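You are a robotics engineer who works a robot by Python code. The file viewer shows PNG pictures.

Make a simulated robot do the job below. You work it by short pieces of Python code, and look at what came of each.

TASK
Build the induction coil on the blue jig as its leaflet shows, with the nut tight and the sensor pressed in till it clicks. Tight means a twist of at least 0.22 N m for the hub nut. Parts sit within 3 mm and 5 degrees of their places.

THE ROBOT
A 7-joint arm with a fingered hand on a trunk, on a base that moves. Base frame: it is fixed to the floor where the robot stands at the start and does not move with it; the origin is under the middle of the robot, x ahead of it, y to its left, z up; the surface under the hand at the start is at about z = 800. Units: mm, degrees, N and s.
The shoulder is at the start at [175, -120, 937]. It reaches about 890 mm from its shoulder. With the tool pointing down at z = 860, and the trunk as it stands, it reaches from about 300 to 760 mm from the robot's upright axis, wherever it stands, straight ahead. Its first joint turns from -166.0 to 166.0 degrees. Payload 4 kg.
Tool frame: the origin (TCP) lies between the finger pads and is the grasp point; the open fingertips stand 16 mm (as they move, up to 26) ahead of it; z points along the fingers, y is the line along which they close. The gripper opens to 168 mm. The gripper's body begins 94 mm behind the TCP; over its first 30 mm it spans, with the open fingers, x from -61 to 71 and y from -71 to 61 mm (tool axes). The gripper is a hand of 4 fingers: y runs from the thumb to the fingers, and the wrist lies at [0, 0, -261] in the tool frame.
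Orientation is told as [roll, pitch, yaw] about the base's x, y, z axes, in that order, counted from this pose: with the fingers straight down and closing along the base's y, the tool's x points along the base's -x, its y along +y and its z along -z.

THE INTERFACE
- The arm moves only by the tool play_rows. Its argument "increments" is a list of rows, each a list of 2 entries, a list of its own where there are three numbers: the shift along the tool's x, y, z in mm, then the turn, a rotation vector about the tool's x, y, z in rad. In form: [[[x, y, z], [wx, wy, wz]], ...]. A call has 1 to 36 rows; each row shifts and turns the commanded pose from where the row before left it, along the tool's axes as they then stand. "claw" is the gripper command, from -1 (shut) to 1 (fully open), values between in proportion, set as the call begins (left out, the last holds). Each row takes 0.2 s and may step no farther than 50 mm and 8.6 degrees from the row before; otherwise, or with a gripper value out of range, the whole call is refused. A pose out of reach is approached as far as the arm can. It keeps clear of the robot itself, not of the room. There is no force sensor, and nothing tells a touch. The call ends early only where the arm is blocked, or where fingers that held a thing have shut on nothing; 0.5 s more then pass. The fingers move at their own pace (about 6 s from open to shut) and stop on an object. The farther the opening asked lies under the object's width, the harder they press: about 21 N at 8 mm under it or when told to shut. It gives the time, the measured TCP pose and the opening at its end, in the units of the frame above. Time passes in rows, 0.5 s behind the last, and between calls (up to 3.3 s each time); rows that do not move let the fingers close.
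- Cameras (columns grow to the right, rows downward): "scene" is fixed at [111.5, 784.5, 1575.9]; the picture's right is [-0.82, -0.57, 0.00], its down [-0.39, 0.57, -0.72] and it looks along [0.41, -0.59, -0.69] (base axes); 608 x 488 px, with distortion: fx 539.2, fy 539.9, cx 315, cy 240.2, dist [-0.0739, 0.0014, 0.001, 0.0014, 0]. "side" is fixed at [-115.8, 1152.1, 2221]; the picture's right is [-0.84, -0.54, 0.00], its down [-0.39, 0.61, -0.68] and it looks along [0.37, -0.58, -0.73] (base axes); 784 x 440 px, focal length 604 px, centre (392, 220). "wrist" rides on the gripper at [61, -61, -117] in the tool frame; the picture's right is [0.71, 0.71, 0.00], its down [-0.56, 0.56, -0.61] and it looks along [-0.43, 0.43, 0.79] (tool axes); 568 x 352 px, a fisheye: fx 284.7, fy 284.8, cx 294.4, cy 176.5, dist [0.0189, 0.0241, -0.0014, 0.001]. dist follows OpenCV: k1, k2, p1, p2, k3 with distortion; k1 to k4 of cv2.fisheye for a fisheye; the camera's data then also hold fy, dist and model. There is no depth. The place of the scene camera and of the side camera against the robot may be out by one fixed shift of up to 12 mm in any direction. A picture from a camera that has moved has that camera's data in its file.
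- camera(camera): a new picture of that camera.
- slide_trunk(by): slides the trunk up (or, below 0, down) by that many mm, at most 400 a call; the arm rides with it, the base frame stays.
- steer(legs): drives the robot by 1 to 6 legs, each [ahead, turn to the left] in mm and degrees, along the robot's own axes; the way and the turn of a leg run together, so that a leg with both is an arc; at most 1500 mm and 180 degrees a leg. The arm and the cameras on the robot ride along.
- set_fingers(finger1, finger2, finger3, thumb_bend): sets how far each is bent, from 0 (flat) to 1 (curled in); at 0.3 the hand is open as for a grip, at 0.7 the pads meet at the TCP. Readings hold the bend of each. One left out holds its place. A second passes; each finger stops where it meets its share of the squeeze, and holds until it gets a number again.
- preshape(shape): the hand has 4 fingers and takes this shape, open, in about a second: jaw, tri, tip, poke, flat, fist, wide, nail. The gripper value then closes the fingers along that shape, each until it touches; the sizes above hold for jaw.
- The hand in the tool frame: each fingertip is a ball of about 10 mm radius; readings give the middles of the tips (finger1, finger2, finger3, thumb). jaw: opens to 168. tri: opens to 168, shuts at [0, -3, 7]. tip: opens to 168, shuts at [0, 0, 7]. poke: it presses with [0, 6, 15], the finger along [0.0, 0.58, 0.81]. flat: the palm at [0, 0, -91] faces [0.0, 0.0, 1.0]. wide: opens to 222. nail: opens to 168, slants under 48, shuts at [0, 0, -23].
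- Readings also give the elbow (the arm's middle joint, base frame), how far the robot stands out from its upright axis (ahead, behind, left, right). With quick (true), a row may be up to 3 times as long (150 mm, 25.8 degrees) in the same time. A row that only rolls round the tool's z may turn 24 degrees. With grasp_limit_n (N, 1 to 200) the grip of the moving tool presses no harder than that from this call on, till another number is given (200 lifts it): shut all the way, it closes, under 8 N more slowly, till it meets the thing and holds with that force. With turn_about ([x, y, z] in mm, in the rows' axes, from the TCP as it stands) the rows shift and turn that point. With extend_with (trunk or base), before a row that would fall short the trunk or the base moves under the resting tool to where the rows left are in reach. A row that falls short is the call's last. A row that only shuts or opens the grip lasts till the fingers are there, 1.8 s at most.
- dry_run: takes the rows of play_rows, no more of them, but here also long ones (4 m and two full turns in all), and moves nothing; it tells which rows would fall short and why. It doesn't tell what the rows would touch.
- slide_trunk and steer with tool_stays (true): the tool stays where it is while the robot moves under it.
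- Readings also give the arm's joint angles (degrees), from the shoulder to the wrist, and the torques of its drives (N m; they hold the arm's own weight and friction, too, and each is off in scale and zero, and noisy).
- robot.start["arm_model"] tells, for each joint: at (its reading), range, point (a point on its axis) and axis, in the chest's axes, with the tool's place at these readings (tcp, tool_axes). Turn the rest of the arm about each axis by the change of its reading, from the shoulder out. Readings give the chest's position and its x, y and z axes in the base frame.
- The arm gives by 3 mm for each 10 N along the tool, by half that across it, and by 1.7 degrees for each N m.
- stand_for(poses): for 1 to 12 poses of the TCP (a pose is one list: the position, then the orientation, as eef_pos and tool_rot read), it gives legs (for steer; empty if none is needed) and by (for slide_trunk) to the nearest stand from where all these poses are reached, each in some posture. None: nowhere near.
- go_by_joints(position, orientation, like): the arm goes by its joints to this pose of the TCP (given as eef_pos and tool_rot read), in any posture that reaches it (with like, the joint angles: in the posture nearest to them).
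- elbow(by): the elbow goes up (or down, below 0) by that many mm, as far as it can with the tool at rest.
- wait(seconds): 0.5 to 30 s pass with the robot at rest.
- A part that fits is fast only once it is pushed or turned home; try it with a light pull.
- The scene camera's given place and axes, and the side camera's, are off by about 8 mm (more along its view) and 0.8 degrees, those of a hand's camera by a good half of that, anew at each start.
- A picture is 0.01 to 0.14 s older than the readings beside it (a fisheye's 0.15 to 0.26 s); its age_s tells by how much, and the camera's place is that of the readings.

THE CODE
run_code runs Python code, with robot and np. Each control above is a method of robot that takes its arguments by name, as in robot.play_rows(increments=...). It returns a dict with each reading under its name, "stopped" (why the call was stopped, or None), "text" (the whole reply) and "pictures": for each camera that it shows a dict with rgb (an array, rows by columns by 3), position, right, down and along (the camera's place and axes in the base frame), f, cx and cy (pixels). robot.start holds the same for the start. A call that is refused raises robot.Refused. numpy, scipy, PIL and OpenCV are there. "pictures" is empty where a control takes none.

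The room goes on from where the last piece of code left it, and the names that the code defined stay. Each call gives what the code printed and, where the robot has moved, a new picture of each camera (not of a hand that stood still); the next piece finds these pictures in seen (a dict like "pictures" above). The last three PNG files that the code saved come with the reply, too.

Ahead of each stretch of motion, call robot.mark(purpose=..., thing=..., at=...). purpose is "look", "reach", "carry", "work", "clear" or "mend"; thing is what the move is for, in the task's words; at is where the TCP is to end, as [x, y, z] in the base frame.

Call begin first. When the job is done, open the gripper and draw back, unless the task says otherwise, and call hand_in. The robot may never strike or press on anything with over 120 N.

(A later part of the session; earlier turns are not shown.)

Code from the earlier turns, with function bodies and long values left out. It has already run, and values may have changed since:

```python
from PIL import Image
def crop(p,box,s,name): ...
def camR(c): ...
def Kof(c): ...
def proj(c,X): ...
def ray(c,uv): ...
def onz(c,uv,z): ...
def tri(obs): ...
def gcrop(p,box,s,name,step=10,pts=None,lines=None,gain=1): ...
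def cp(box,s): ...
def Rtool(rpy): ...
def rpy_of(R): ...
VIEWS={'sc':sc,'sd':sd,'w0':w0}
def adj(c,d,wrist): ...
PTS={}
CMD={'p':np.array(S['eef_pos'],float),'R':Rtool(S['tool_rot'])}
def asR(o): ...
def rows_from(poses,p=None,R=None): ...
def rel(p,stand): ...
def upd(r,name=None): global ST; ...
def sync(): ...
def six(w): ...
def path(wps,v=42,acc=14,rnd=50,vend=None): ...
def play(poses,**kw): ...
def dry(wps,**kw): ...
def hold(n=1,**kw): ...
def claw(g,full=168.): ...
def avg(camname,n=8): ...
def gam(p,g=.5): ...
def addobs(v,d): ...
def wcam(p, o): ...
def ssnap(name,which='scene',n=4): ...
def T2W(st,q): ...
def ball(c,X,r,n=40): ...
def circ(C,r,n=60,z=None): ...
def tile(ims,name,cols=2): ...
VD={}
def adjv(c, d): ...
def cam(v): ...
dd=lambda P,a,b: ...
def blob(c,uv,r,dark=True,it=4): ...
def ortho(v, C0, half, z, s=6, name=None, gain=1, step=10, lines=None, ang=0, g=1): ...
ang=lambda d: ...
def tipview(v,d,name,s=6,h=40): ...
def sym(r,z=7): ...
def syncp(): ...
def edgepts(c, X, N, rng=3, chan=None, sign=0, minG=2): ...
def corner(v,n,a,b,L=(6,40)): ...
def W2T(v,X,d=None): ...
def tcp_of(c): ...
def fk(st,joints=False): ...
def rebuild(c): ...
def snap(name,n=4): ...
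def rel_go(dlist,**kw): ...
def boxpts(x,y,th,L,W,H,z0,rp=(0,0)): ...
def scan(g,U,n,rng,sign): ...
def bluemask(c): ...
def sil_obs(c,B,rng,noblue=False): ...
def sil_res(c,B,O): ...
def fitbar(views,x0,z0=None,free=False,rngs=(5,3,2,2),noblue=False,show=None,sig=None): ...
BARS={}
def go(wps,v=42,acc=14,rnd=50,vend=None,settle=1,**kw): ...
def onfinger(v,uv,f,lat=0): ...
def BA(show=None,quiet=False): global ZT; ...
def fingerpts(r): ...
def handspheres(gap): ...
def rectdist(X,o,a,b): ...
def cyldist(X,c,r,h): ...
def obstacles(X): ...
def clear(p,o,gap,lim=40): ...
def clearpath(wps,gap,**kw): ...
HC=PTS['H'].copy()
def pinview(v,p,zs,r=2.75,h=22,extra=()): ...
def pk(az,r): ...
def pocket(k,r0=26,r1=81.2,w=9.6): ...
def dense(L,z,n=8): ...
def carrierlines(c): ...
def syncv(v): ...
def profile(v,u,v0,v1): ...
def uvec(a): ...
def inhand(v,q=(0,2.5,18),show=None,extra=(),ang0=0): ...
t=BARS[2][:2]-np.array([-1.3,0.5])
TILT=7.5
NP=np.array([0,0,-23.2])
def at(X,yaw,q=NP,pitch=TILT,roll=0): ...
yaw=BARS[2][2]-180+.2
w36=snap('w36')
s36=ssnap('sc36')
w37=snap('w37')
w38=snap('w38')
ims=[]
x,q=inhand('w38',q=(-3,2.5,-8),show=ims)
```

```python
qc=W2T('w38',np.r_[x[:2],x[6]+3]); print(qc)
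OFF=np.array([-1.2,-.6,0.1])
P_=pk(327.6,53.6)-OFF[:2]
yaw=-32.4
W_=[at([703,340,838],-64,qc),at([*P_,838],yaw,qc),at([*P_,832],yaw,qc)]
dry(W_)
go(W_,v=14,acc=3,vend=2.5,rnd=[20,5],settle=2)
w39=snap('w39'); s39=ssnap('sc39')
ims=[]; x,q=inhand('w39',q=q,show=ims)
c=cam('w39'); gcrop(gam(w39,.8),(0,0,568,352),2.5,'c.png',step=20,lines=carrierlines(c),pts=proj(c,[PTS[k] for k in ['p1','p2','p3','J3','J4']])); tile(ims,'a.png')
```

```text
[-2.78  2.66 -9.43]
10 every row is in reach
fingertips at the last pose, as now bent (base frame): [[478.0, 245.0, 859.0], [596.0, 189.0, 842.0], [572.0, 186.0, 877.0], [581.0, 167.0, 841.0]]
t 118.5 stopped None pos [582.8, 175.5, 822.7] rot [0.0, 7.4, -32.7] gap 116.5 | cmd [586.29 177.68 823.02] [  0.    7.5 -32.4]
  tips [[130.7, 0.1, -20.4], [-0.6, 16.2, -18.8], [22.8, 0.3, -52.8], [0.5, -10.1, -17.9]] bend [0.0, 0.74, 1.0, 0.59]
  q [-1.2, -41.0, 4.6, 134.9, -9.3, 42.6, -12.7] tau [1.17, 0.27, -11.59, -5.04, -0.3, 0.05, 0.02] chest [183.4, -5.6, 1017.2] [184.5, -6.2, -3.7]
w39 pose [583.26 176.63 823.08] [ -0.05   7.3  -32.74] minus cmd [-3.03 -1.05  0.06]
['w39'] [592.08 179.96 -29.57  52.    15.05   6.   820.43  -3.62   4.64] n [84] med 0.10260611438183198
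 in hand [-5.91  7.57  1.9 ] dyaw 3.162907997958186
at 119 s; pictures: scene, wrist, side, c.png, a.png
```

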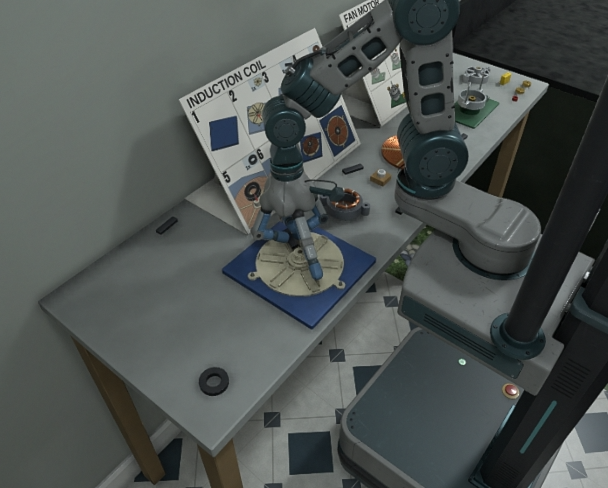

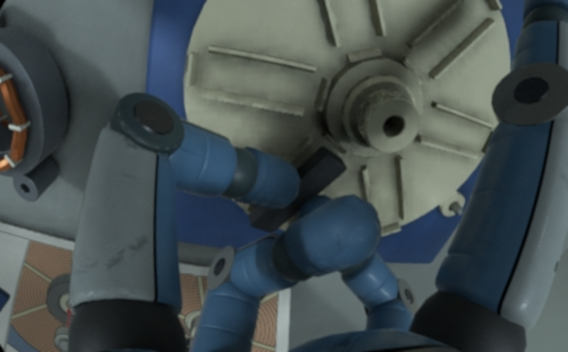

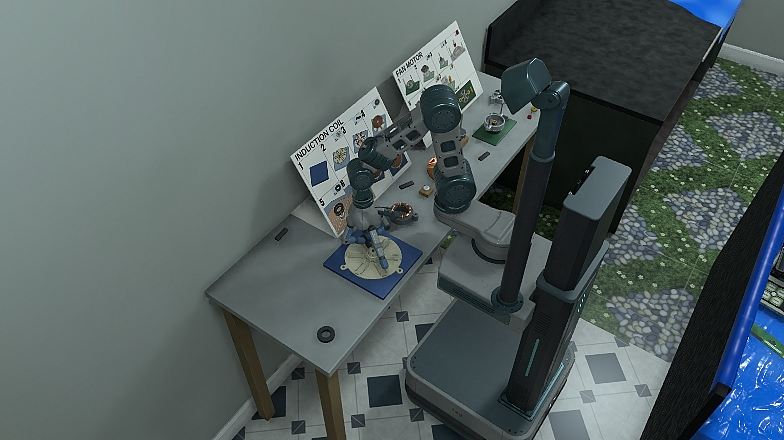

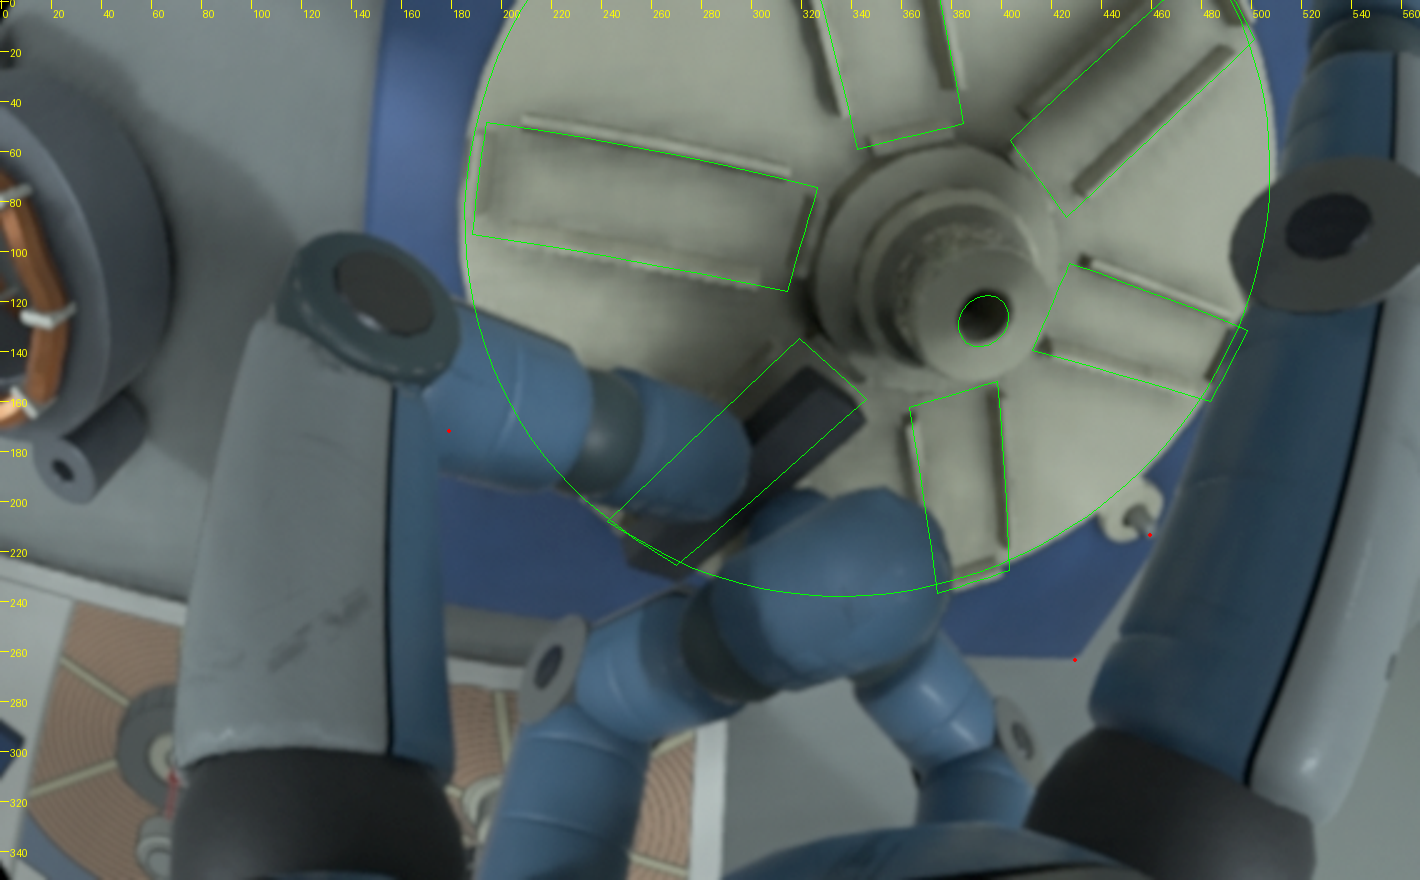

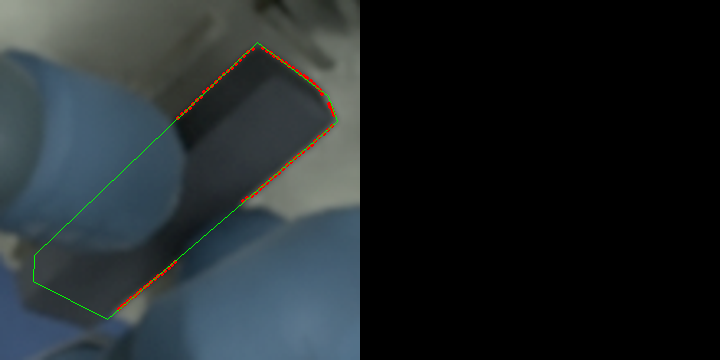

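```python
def reg(v,guess=None):
    # shift of a wrist view so that the hub's bore falls on its known place
    VD[v]=np.zeros(6); c=cam(v); u=proj(c,HC)[0] if guess is None else np.array(guess,float)
    r=np.linalg.norm(proj(c,circ(HC,4.3))-proj(c,HC),axis=1).mean()*1.6
    u,_=blob(c,u,r,it=6); d=HC-onz(c,u,HC[2])[0]; VD[v]=np.r_[d,0,0,0]; print('reg',v,d); return d
def T2Wv(v,q): return T2W(VIEWS[v]['st'],q)+VD.get(v,np.zeros(6))[:3]
reg('w39'); B_=T2Wv('w39',qc)[0]; d=np.r_[pk(327.6,53.6),826.3]-B_; print(B_,d)
rel_go([[d[0],d[1],-1,0],[*d,0]],v=3,acc=3,vend=2,rnd=1,grasp_limit_n=8)
w40=snap('w40'); reg('w40'); print(T2Wv('w40',qc),pk(327.6,53.6))
c=cam('w40'); gcrop(gam(w40,.7),(200,90,440,270),6,'c.png',step=20,lines=carrierlines(c))
```

```text
reg w39 [1.67 1.01 0.  ]
[589.69 177.74 832.07] [ 0.19 -0.55 -5.77]
t 119.4 stopped None pos [585.8, 176.4, 817.2] rot [0.0, 7.3, -32.7] gap 116.5 | cmd [586.48 177.13 817.25] [ -0.    7.5 -32.4]
  tips [[130.7, 0.1, -20.4], [-0.3, 14.4, -18.9], [22.8, 0.3, -52.8], [0.5, -10.1, -17.9]] bend [0.0, 0.74, 1.0, 0.59]
  q [-1.1, -41.0, 5.5, 135.2, -9.1, 41.4, -13.1] tau [1.12, 0.24, -10.94, -5.1, -0.25, 0.04, 0.0] chest [183.4, -5.5, 1017.2] [184.5, -6.2, -3.7]
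w40 pose [584.61 176.73 818.16] [ -0.03   7.24 -32.71] minus cmd [-1.87 -0.4   0.91]
reg w40 [ 0.78 -0.61  0.  ]
[[590.14 176.22 827.15]] [589.88 177.19]
at 119 s; pictures: scene, wrist, side, c.png
```

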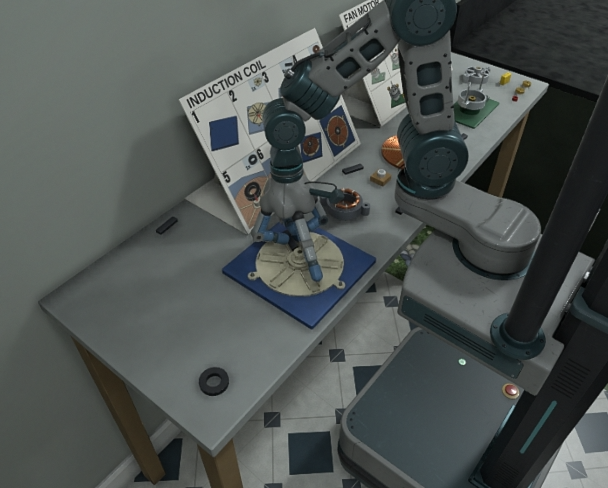

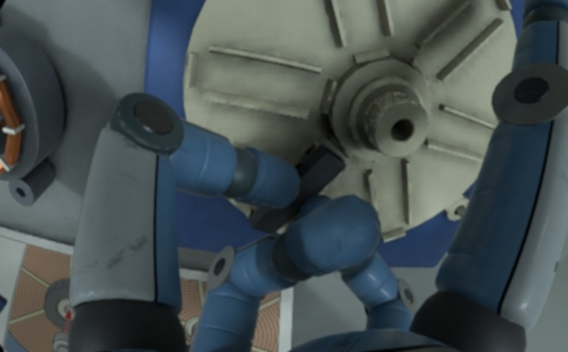

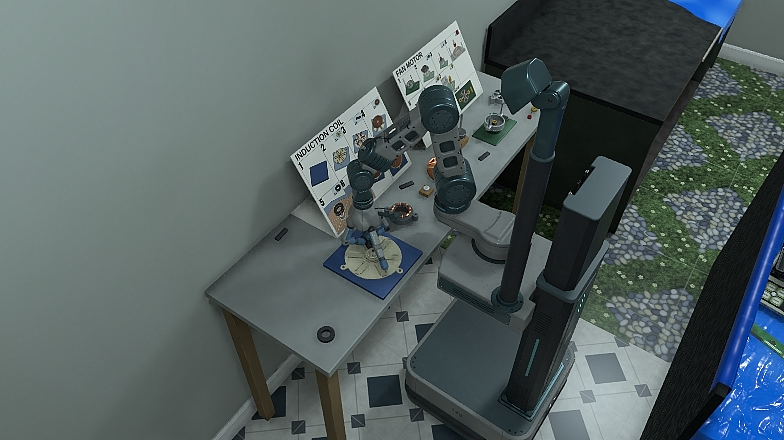

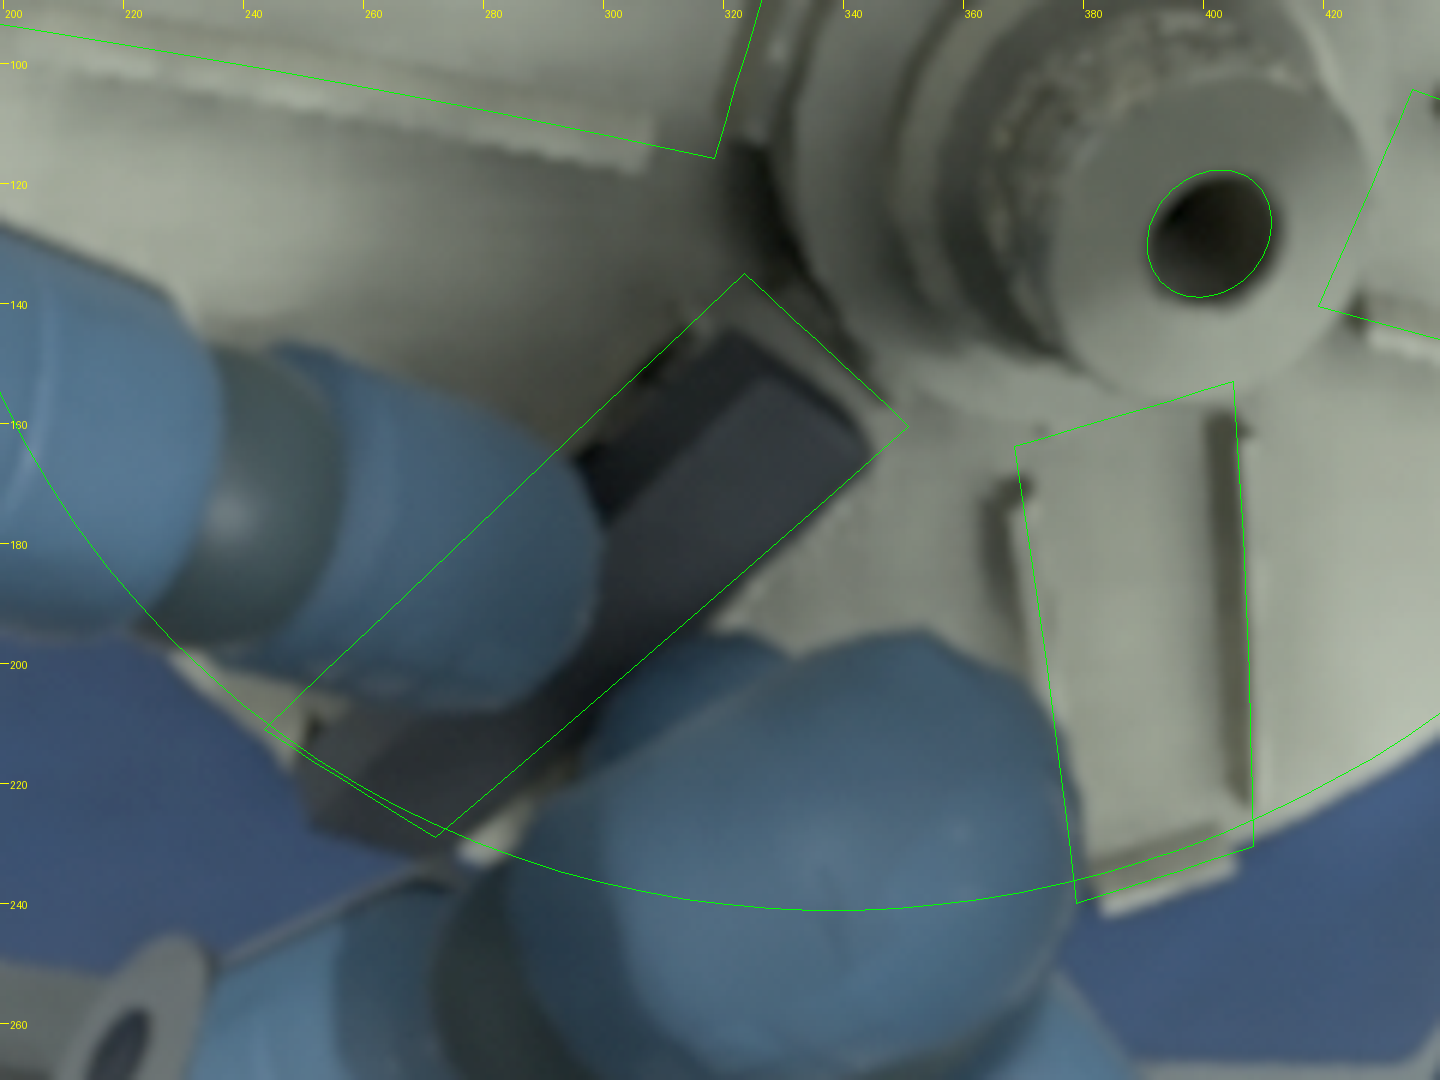

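```python
rel_go([[0,.4,-.6,0]],settle=0,grasp_limit_n=1)
robot.mark(purpose='clear',thing='ferrite bar',at=[586,177,875])
upd(robot.set_fingers(finger2=0.45,thumb_bend=0.45))
w41=snap('w41')
gcrop(gam(w41,.7),(200,90,440,270),6,'c.png',step=20)
```

```text
t 119.8 stopped None pos [585.2, 177.4, 816.0] rot [0.0, 7.4, -32.7] gap 116.5 | cmd [586.48 177.53 816.65] [ -0.    7.5 -32.4]
  tips [[130.7, 0.1, -20.4], [-0.3, 16.5, -19.4], [22.8, 0.3, -52.8], [0.5, -10.1, -17.9]] bend [0.0, 0.74, 1.0, 0.59]
  q [-1.1, -41.0, 5.7, 135.2, -9.1, 41.1, -13.1] tau [1.12, 0.74, -11.09, -4.78, -0.17, -0.08, -0.01] chest [183.4, -5.5, 1017.2] [184.5, -6.2, -3.7]
t 121.1 stopped None pos [585.2, 177.2, 816.2] rot [0.0, 7.4, -32.7] gap 116.7 | cmd [586.48 177.53 816.65] [ -0.    7.5 -32.4]
  tips [[130.7, 0.1, -20.4], [0.5, 17.5, -17.2], [22.8, 0.3, -52.8], [0.2, -16.3, -14.4]] bend [0.0, 0.72, 1.0, 0.56]
  q [-1.1, -41.0, 5.7, 135.2, -9.1, 41.2, -13.1] tau [1.19, 0.11, -11.41, -4.78, -0.3, 0.01, 0.0] chest [183.3, -5.6, 1017.3] [184.5, -6.2, -3.7]
w41 pose [584.85 176.9  816.14] [ -0.01   7.28 -32.72] minus cmd [-1.63 -0.63 -0.5 ]
at 121 s; pictures: scene, wrist, side, c.png
```

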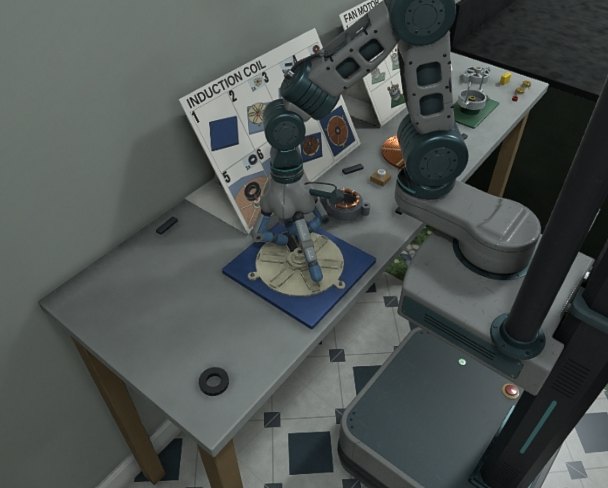

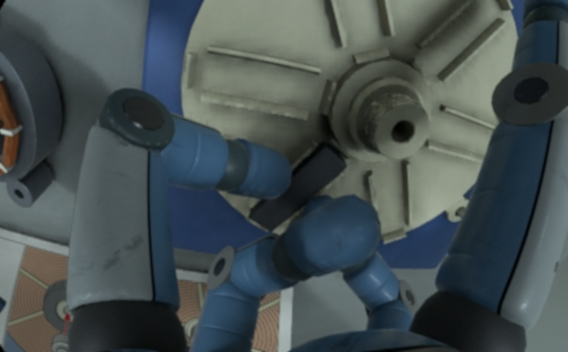

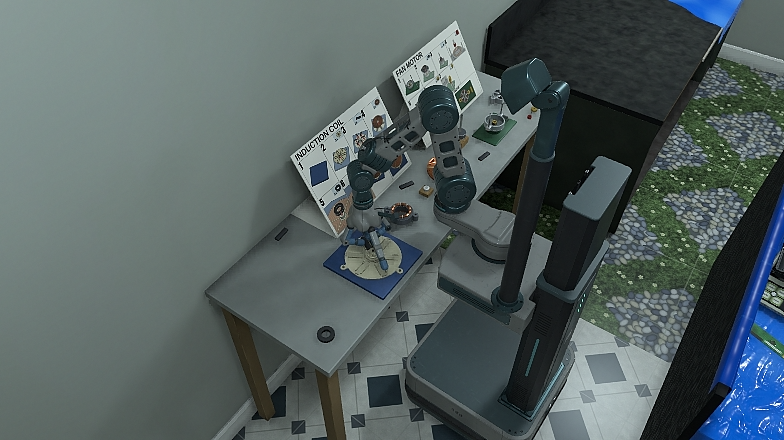

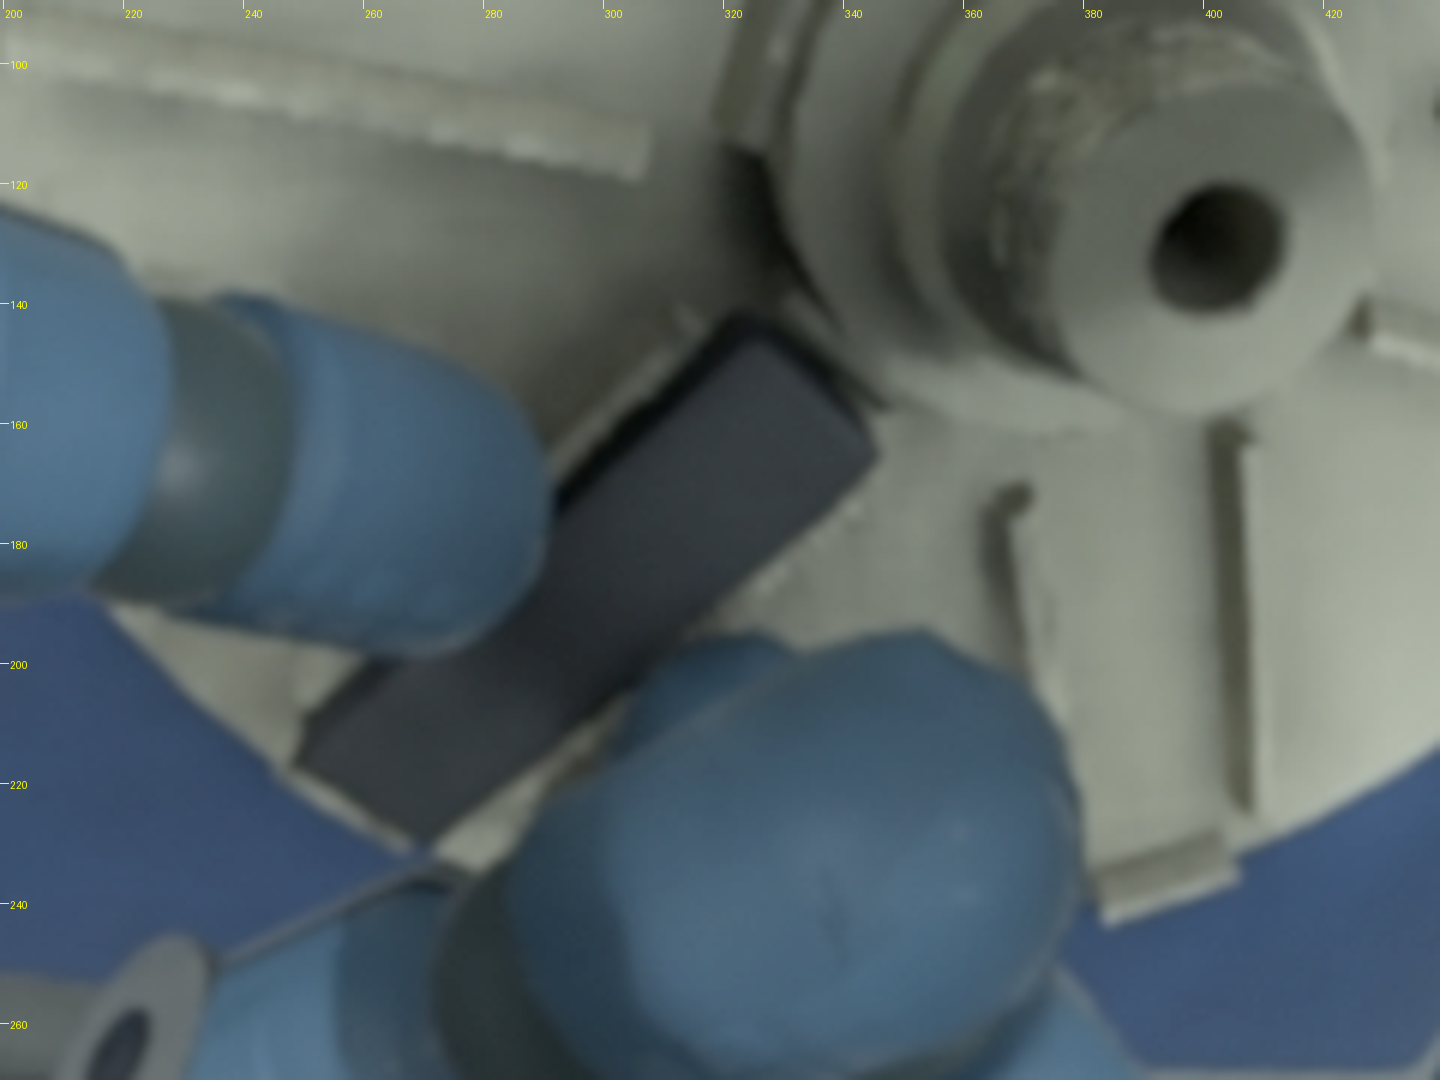

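```python
reg('w41'); ims=[]
x=fitbar(['w41'],[*pk(327.6,53.6),-32.4],z0=817,noblue=True,show=ims,rngs=(3,2,2),sig=[100,100,100,.02,.05,.02,.3,3,3]); print(x[:2]-pk(327.6,53.6))
rel_go([[0,0,60,0]],v=30,acc=14,settle=0,grasp_limit_n=200)
BARS[1]=fitbar(['w11','w12','w14','w17','sc17'],BARS[1],noblue=True)
H2=np.array([0,93.5,7.]); hk=BARS[1][:2]+21*uvec(BARS[1][2]-90)-OFF[:2]
robot.mark(purpose='reach',thing='ferrite bar',at=at([*hk,812],-88,H2,0,-4)[:3])
upd(robot.set_fingers(finger2=0.3))
W_=[[650,270,880,0,3,-60],at([hk[0]-8,hk[1],850],-88,H2,0,-4),at([hk[0]-2,hk[1],828],-88,H2,0,-4)]
print(W_,clearpath(W_,[168,168,0,100]),Rtool([-4,0,-88])@H2)
dry(W_)
```

```text
reg w41 [0.68 0.1  0.  ]
['w41'] [591.24 178.46 -32.89  52.    15.06   6.   817.25   0.47  -0.47] n [124] med 0.1969869603560903
[1.36 1.27]
t 122.4 stopped None pos [585.3, 176.7, 877.9] rot [-0.1, 7.3, -32.8] gap 125.7 | cmd [586.48 177.53 876.65] [ -0.    7.5 -32.4]
  tips [[126.6, 0.3, -14.6], [0.2, 40.7, -4.0], [22.8, 0.3, -52.8], [-0.8, -58.2, 7.1]] bend [0.0, 0.57, 1.0, 0.46]
  q [1.4, -43.9, -2.0, 129.4, -11.8, 54.4, -9.1] tau [0.96, 0.68, -9.71, -5.97, -0.35, -0.06, -0.02] chest [183.4, -5.5, 1016.9] [184.5, -6.2, -3.7]
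['w11', 'w12', 'w14', 'w17', 'sc17'] [842.05 275.45  91.94  51.95  15.43   6.05 800.76  -0.     0.  ] n [95, 103, 88, 62, 34] med 0.2987290521747095
t 123.7 stopped None pos [585.4, 176.9, 877.7] rot [0.0, 7.4, -32.7] gap 127.2 | cmd [586.48 177.53 876.65] [ -0.    7.5 -32.4]
  tips [[126.6, 0.3, -14.6], [0.3, 52.0, 4.4], [22.8, 0.3, -52.8], [0.3, -61.8, 5.8]] bend [0.0, 0.5, 1.0, 0.45]
  q [1.4, -43.9, -2.0, 129.4, -11.9, 54.4, -9.1] tau [1.24, 0.37, -10.05, -5.9, -0.3, 0.04, 0.0] chest [183.4, -5.6, 1016.9] [184.5, -6.2, -3.7]
[[650, 270, 880, 0, 3, -60], [np.float64(763.5136133276665), np.float64(273.5184816529314), np.float64(863.5051786468945), -4, 0, -88], [np.float64(769.5136133276665), np.float64(273.5184816529314), np.float64(841.5051786468945), -4, 0, -88]] {'board': (18.1, 2, -42, [729.0, 272.0, 869.0]), 'wall': (10.3, 1, 6, [770.0, 274.0, 842.0])} [ 92.73   3.24 -13.51]
12 every row is in reach
fingertips at the last pose, as now bent (base frame): [[765.0, 400.0, 857.0], [820.0, 275.0, 835.0], [771.0, 296.0, 894.0], [706.0, 271.0, 840.0]]
at 124 s; pictures: scene, wrist, side
```

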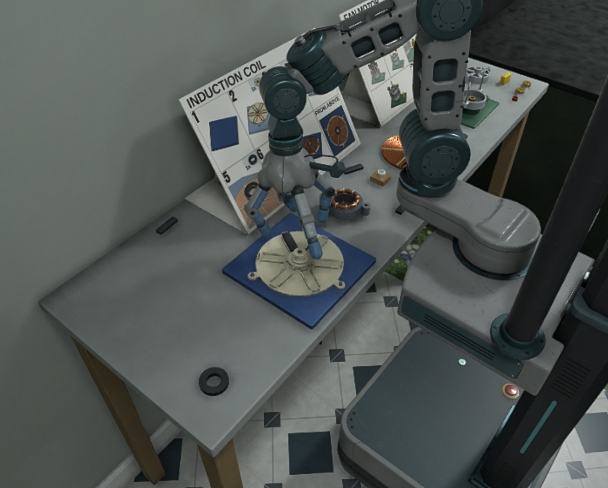

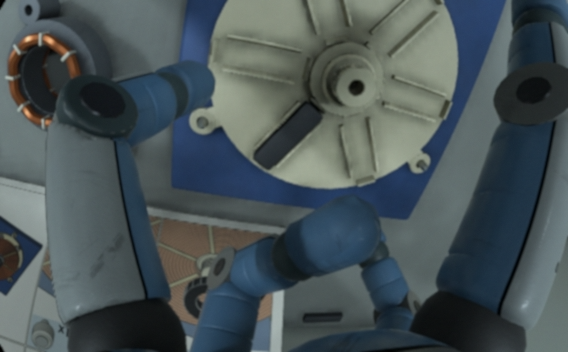

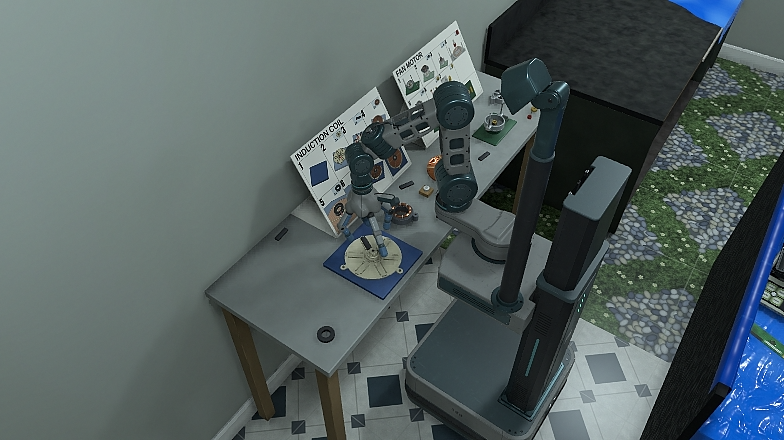

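```python
go(W_,v=35,acc=10,vend=5,rnd=[60,20],settle=1)
w42=snap('w42'); s42=ssnap('sc42')
ims=[]; x=fitbar(['w42'],BARS[1],noblue=True,show=ims)
print(T2W(w42['st'],w42['st']['fingertips']))
c=cam('w42'); gcrop(gam(w42,.7),(250,100,500,300),5,'c.png',step=20,lines=[proj(c,[[883+.043*(y-275),y,800.8] for y in range(200,400,10)])],pts=proj(c,boxpts(*BARS[1][:7])))
gcrop(gam(s42,.7),(120,150,240,270),9,'b.png')
```

```text
t 127.4 stopped None pos [770.0, 272.3, 841.9] rot [-3.8, 0.0, -88.0] gap 127.2 | cmd [769.51 273.52 841.51] [ -4.   0. -88.]
  tips [[126.6, 0.3, -14.6], [0.4, 86.1, 8.3], [22.8, 0.3, -52.8], [0.3, -61.8, 5.8]] bend [0.0, 0.33, 1.0, 0.45]
  q [-17.1, -18.6, 36.5, 81.6, -4.7, 65.2, 34.1] tau [1.51, 0.16, -22.14, -5.98, -0.09, -0.03, -0.01] chest [183.4, -5.5, 1016.9] [184.5, -6.2, -3.7]
w42 pose [769.62 273.02 841.75] [ -3.85  -0.   -88.05] minus cmd [ 0.11 -0.5   0.25]
['w42'] [841.9  275.59  91.86  52.    15.05   6.   800.77  -0.     0.  ] n [57] med 0.0985849760585856
[[766.58 399.59 856.3 ]
 [854.91 276.33 827.69]
 [772.69 295.94 894.41]
 [707.6  271.2  840.12]]
at 127 s; pictures: scene, wrist, side, c.png, b.png
```

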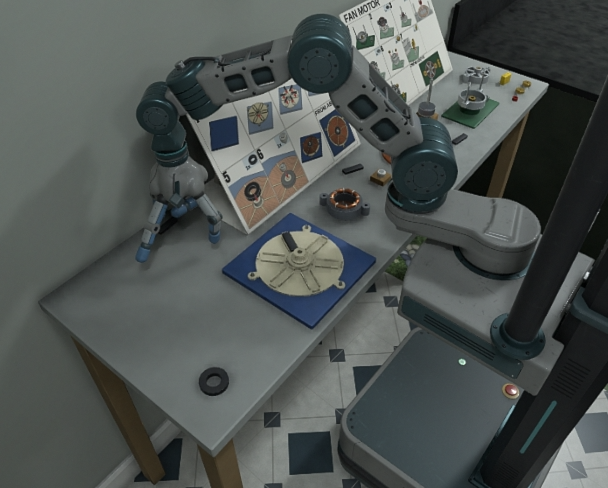

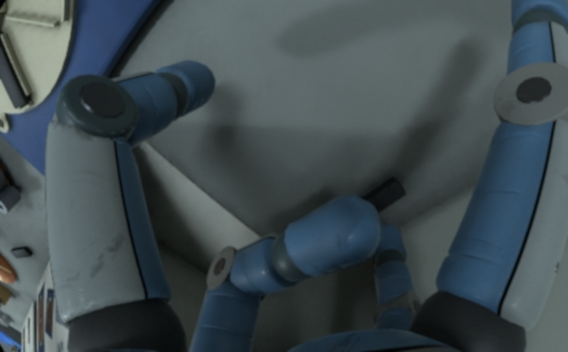

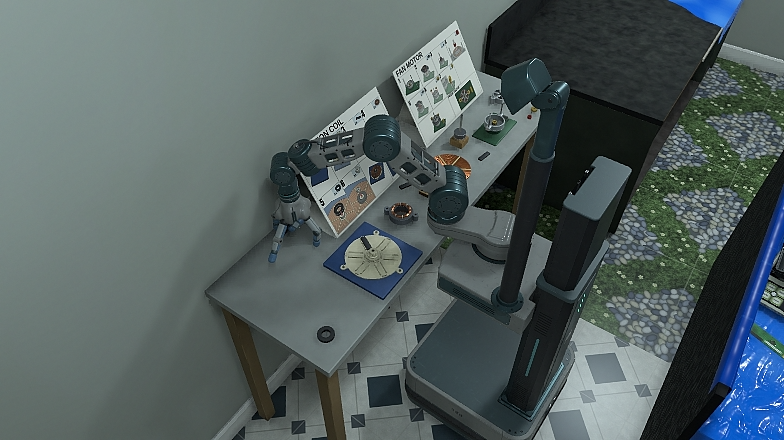

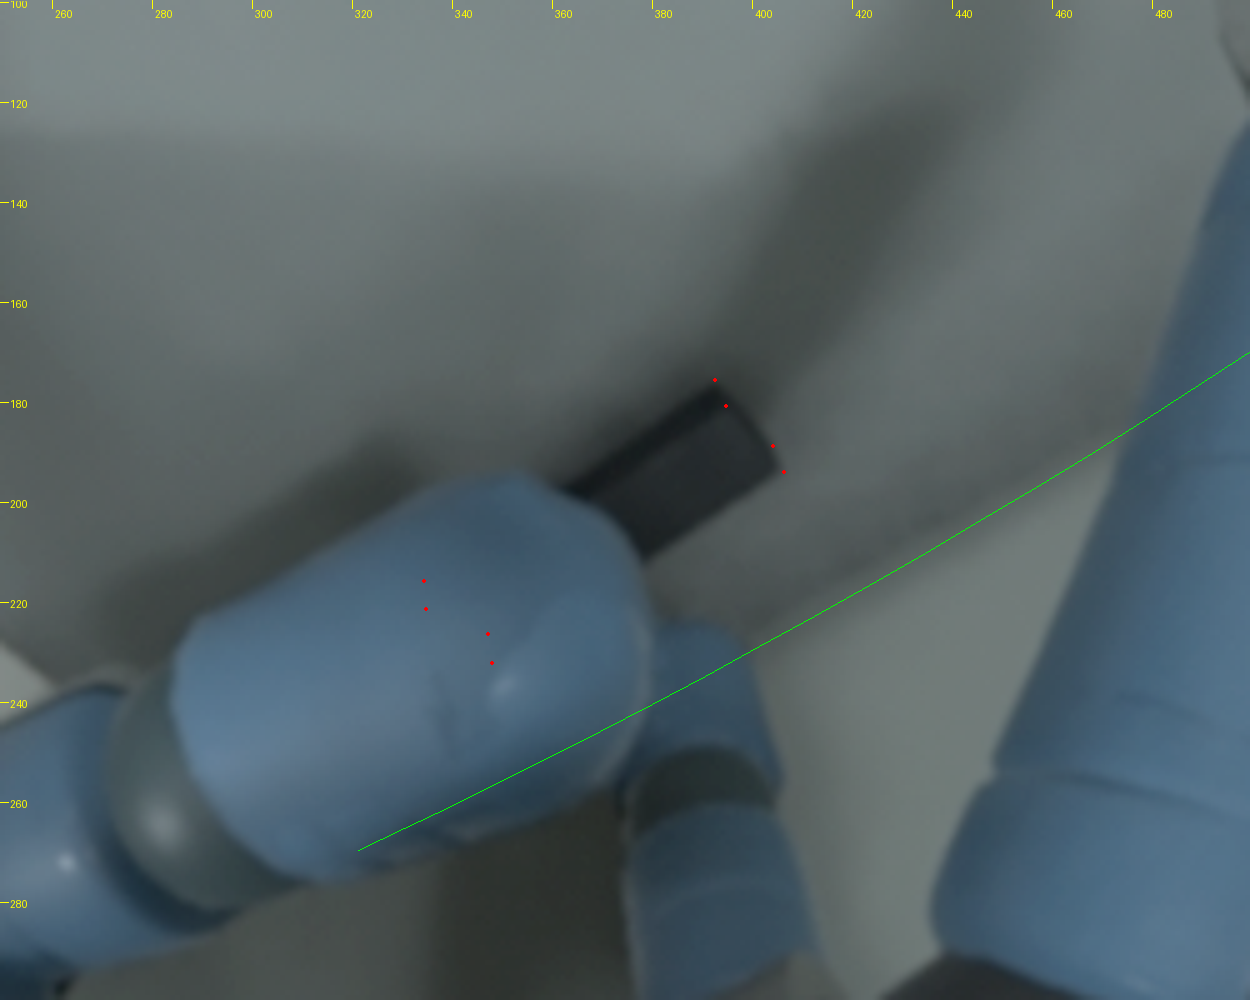

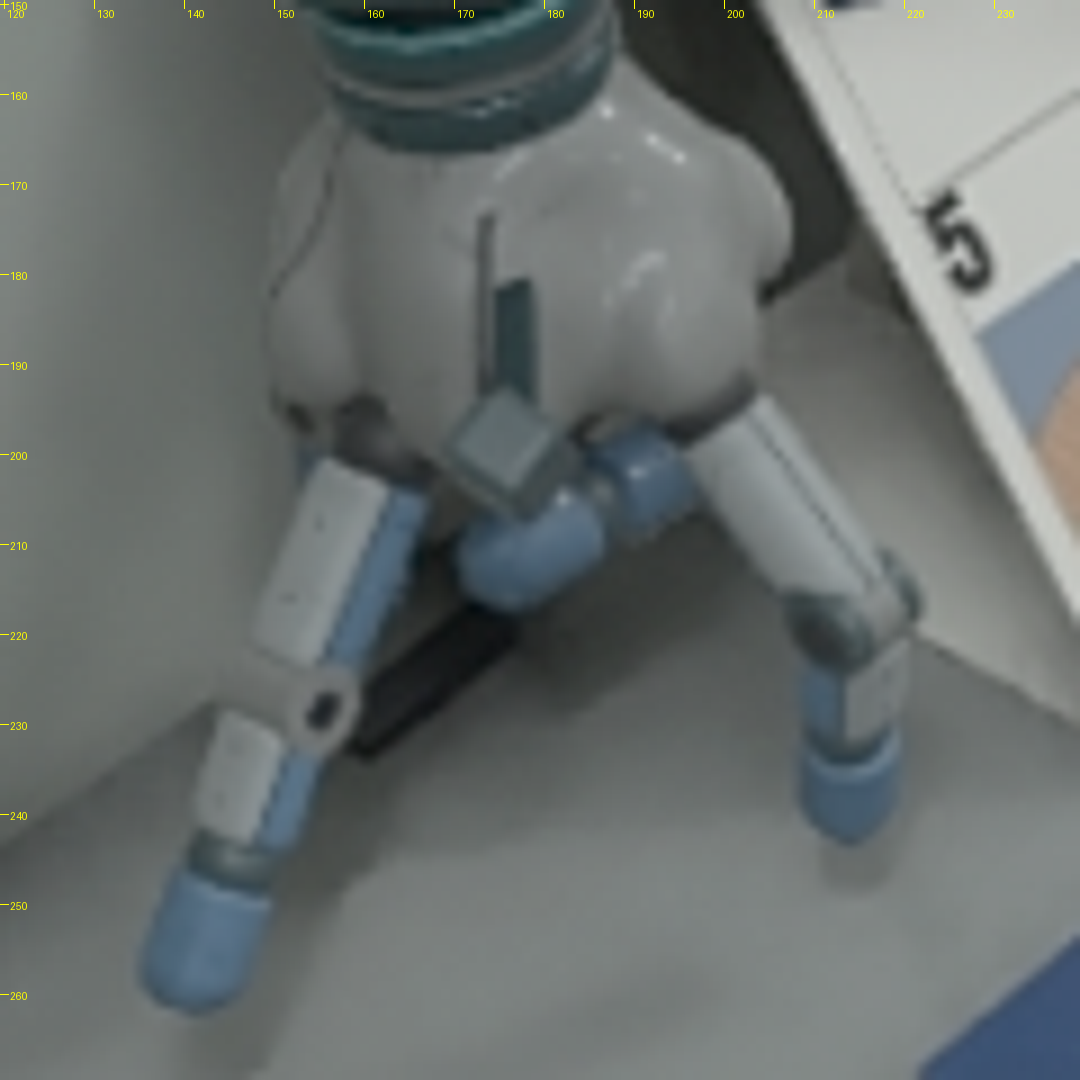

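```python
import inspect
snap('w43'); ssnap('sc43')
Image.fromarray(gam(cam('w43'),.7)['rgb'] if isinstance(gam(cam('w43'),.7),dict) else gam(cam('w43'),.7)).resize((1136,704)).save('a.png')
Image.fromarray(cam('sc43')['rgb']).resize((1216,976)).save('b.png')
print(NP,TILT)
```

```text
w43 pose [769.62 273.02 841.75] [ -3.85  -0.   -88.05] minus cmd [ 0.11 -0.5   0.25]
[  0.    0.  -23.2] 7.5
at 127 s; pictures: a.png, b.png
```

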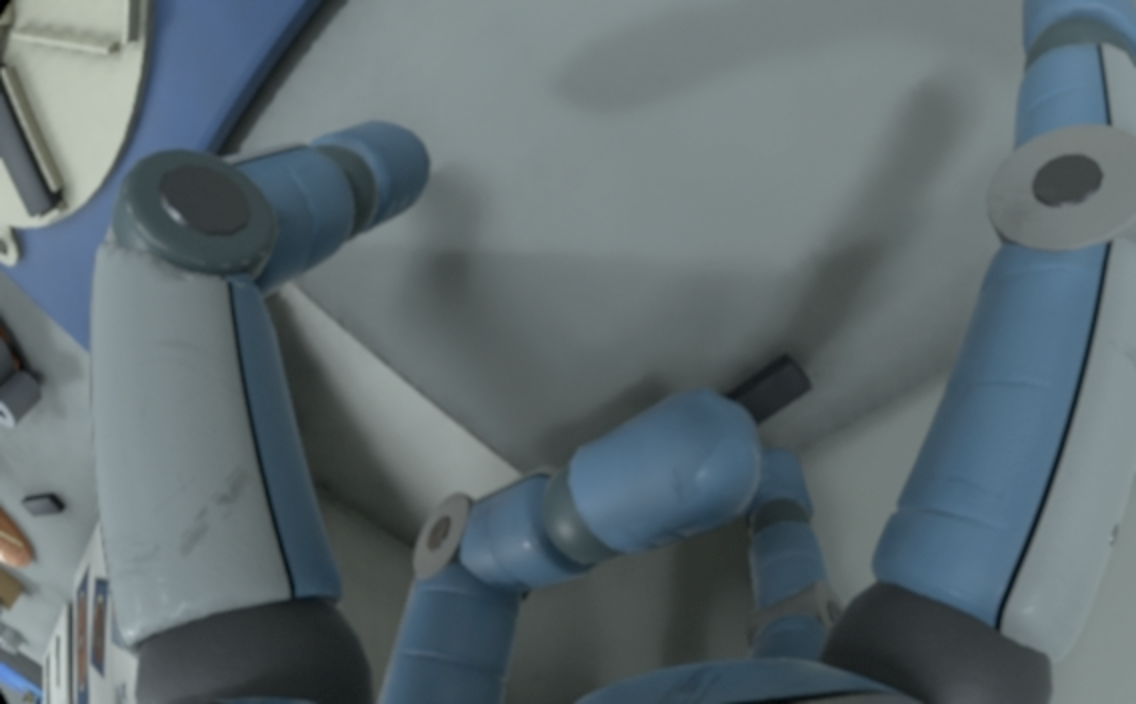

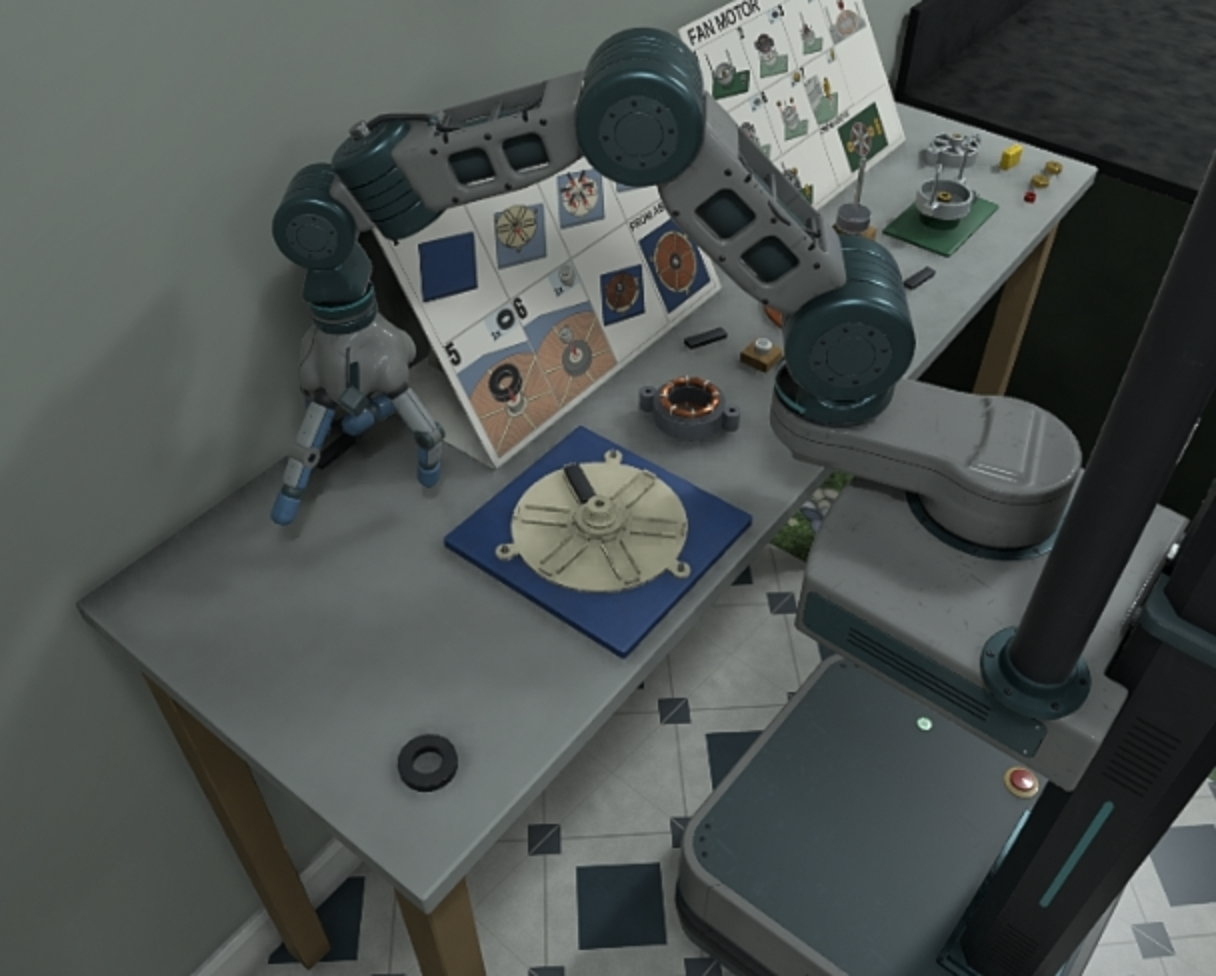

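```python
w=at([*hk,812.3],-88,H2,0,-4)
robot.mark(purpose='reach',thing='ferrite bar by the wall',at=[float(v) for v in w[:3]])
go([w],v=4,acc=2,settle=1)
snap('w44'); st=VIEWS['w44']['st']; print(T2W(st,st['fingertips']))
gcrop(gam(cam('w44'),.7),(300,140,480,300),5,'a.png')
```

```text
t 128.9 stopped None pos [771.5, 273.4, 825.6] rot [-3.8, 0.0, -88.0] gap 127.2 | cmd [771.51 273.52 825.81] [ -4.   0. -88.]
  tips [[126.6, 0.3, -14.6], [0.2, 94.1, 6.8], [22.8, 0.3, -52.8], [0.3, -61.8, 5.8]] bend [0.0, 0.3, 1.0, 0.45]
  q [-17.1, -18.6, 38.3, 82.0, -4.4, 63.0, 33.7] tau [1.29, 0.14, -22.15, -5.93, -0.08, -0.06, 0.0] chest [183.4, -5.5, 1016.9] [184.5, -6.2, -3.7]
w44 pose [770.39 273.57 826.63] [ -3.86   0.02 -87.98] minus cmd [-1.13  0.05  0.83]
[[767.21 400.13 841.22]
 [863.75 277.06 813.52]
 [773.43 296.47 879.3 ]
 [708.36 271.68 825.  ]]
at 129 s; pictures: scene, wrist, side, a.png
```

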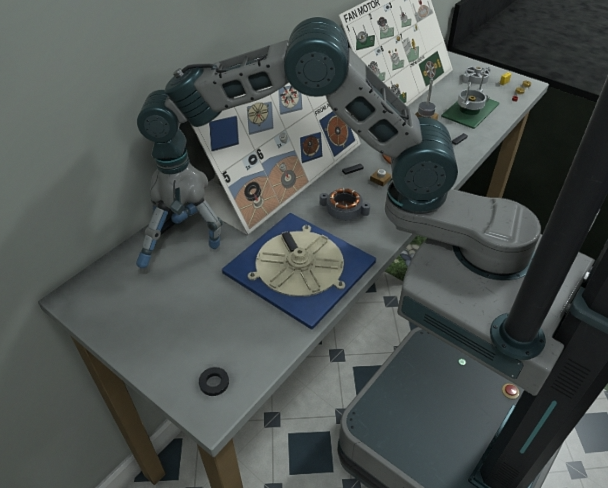

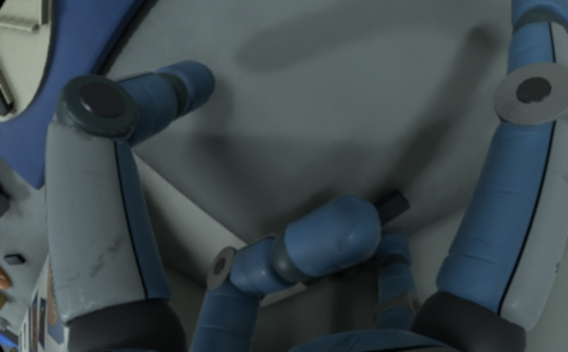

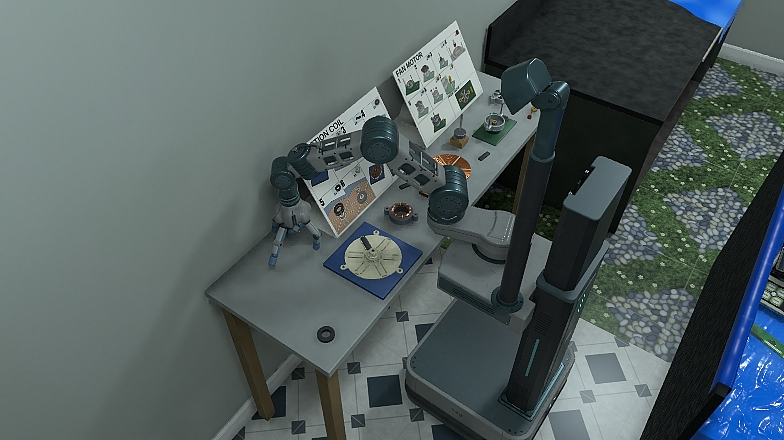

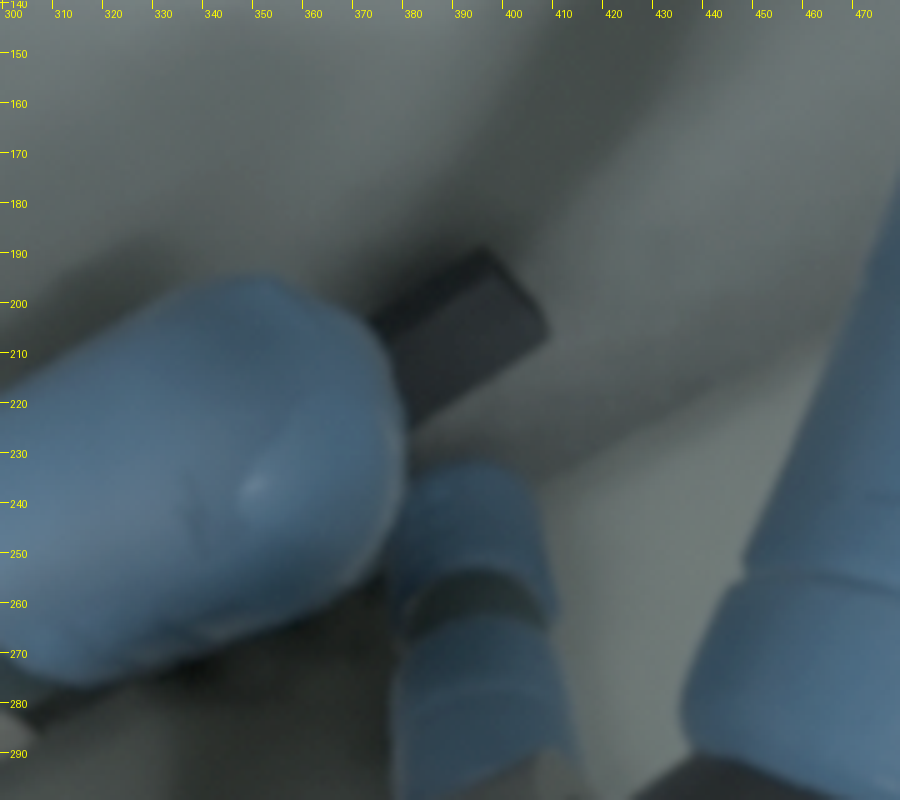

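```python
robot.mark(purpose='work',thing='ferrite bar by the wall',at=[741.,272.,824.])
upd(robot.set_fingers(thumb_bend=0.62))
p=CMD['p'].copy(); o=[-4,0,-88]
go([[p[0]-3,p[1]-1.3,p[2]-1.6,*o],[p[0]-30,p[1]-1.6,p[2]-1.6,*o]],v=6,acc=2,rnd=2,settle=1)
snap('w45'); ssnap('sc45'); st=VIEWS['w45']['st']; print(T2W(st,st['fingertips']))
sh=[]; x=fitbar(['w45'],[817,275.5,92],show=sh,noblue=True,rngs=(8,5,3,2)); tile(sh,'a.png') if 'tile' in globals() else None
```

```text
t 129.8 stopped None pos [771.4, 273.3, 825.7] rot [-3.8, 0.0, -88.0] gap 117.6 | cmd [771.51 273.52 825.81] [ -4.   0. -88.]
  tips [[126.6, 0.3, -14.6], [0.2, 94.1, 6.8], [22.8, 0.3, -52.8], [-1.1, -32.2, 7.3]] bend [0.0, 0.3, 1.0, 0.6]
  q [-17.1, -18.6, 38.3, 82.0, -4.4, 63.0, 33.7] tau [1.12, 0.26, -22.12, -6.4, -0.14, 0.06, 0.0] chest [183.4, -5.5, 1016.9] [184.5, -6.2, -3.7]
t 132.0 stopped None pos [741.4, 271.8, 825.0] rot [-3.8, 0.0, -88.0] gap 116.2 | cmd [741.51 271.92 824.21] [ -4.   0. -88.]
  tips [[126.6, 0.3, -14.6], [0.2, 94.1, 6.8], [22.8, 0.3, -52.8], [-0.7, -27.0, 7.3]] bend [0.0, 0.3, 1.0, 0.62]
  q [-16.6, -21.2, 33.1, 91.2, -4.1, 58.9, 35.5] tau [1.01, 0.47, -20.51, -6.32, -0.22, 0.14, 0.0] chest [183.5, -5.5, 1016.9] [184.5, -6.2, -3.7]
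w45 pose [740.55 271.98 824.98] [ -3.84  -0.03 -88.04] minus cmd [-0.97  0.06  0.78]
[[737.49 398.55 839.46]
 [833.92 275.36 811.9 ]
 [743.6  294.92 877.63]
 [713.16 270.34 819.51]]
['w45'] [817.59 275.06  93.69  52.    15.19   6.02 800.77  -0.     0.  ] n [51] med 0.1196370208275039
at 132 s; pictures: scene, wrist, side, a.png
```

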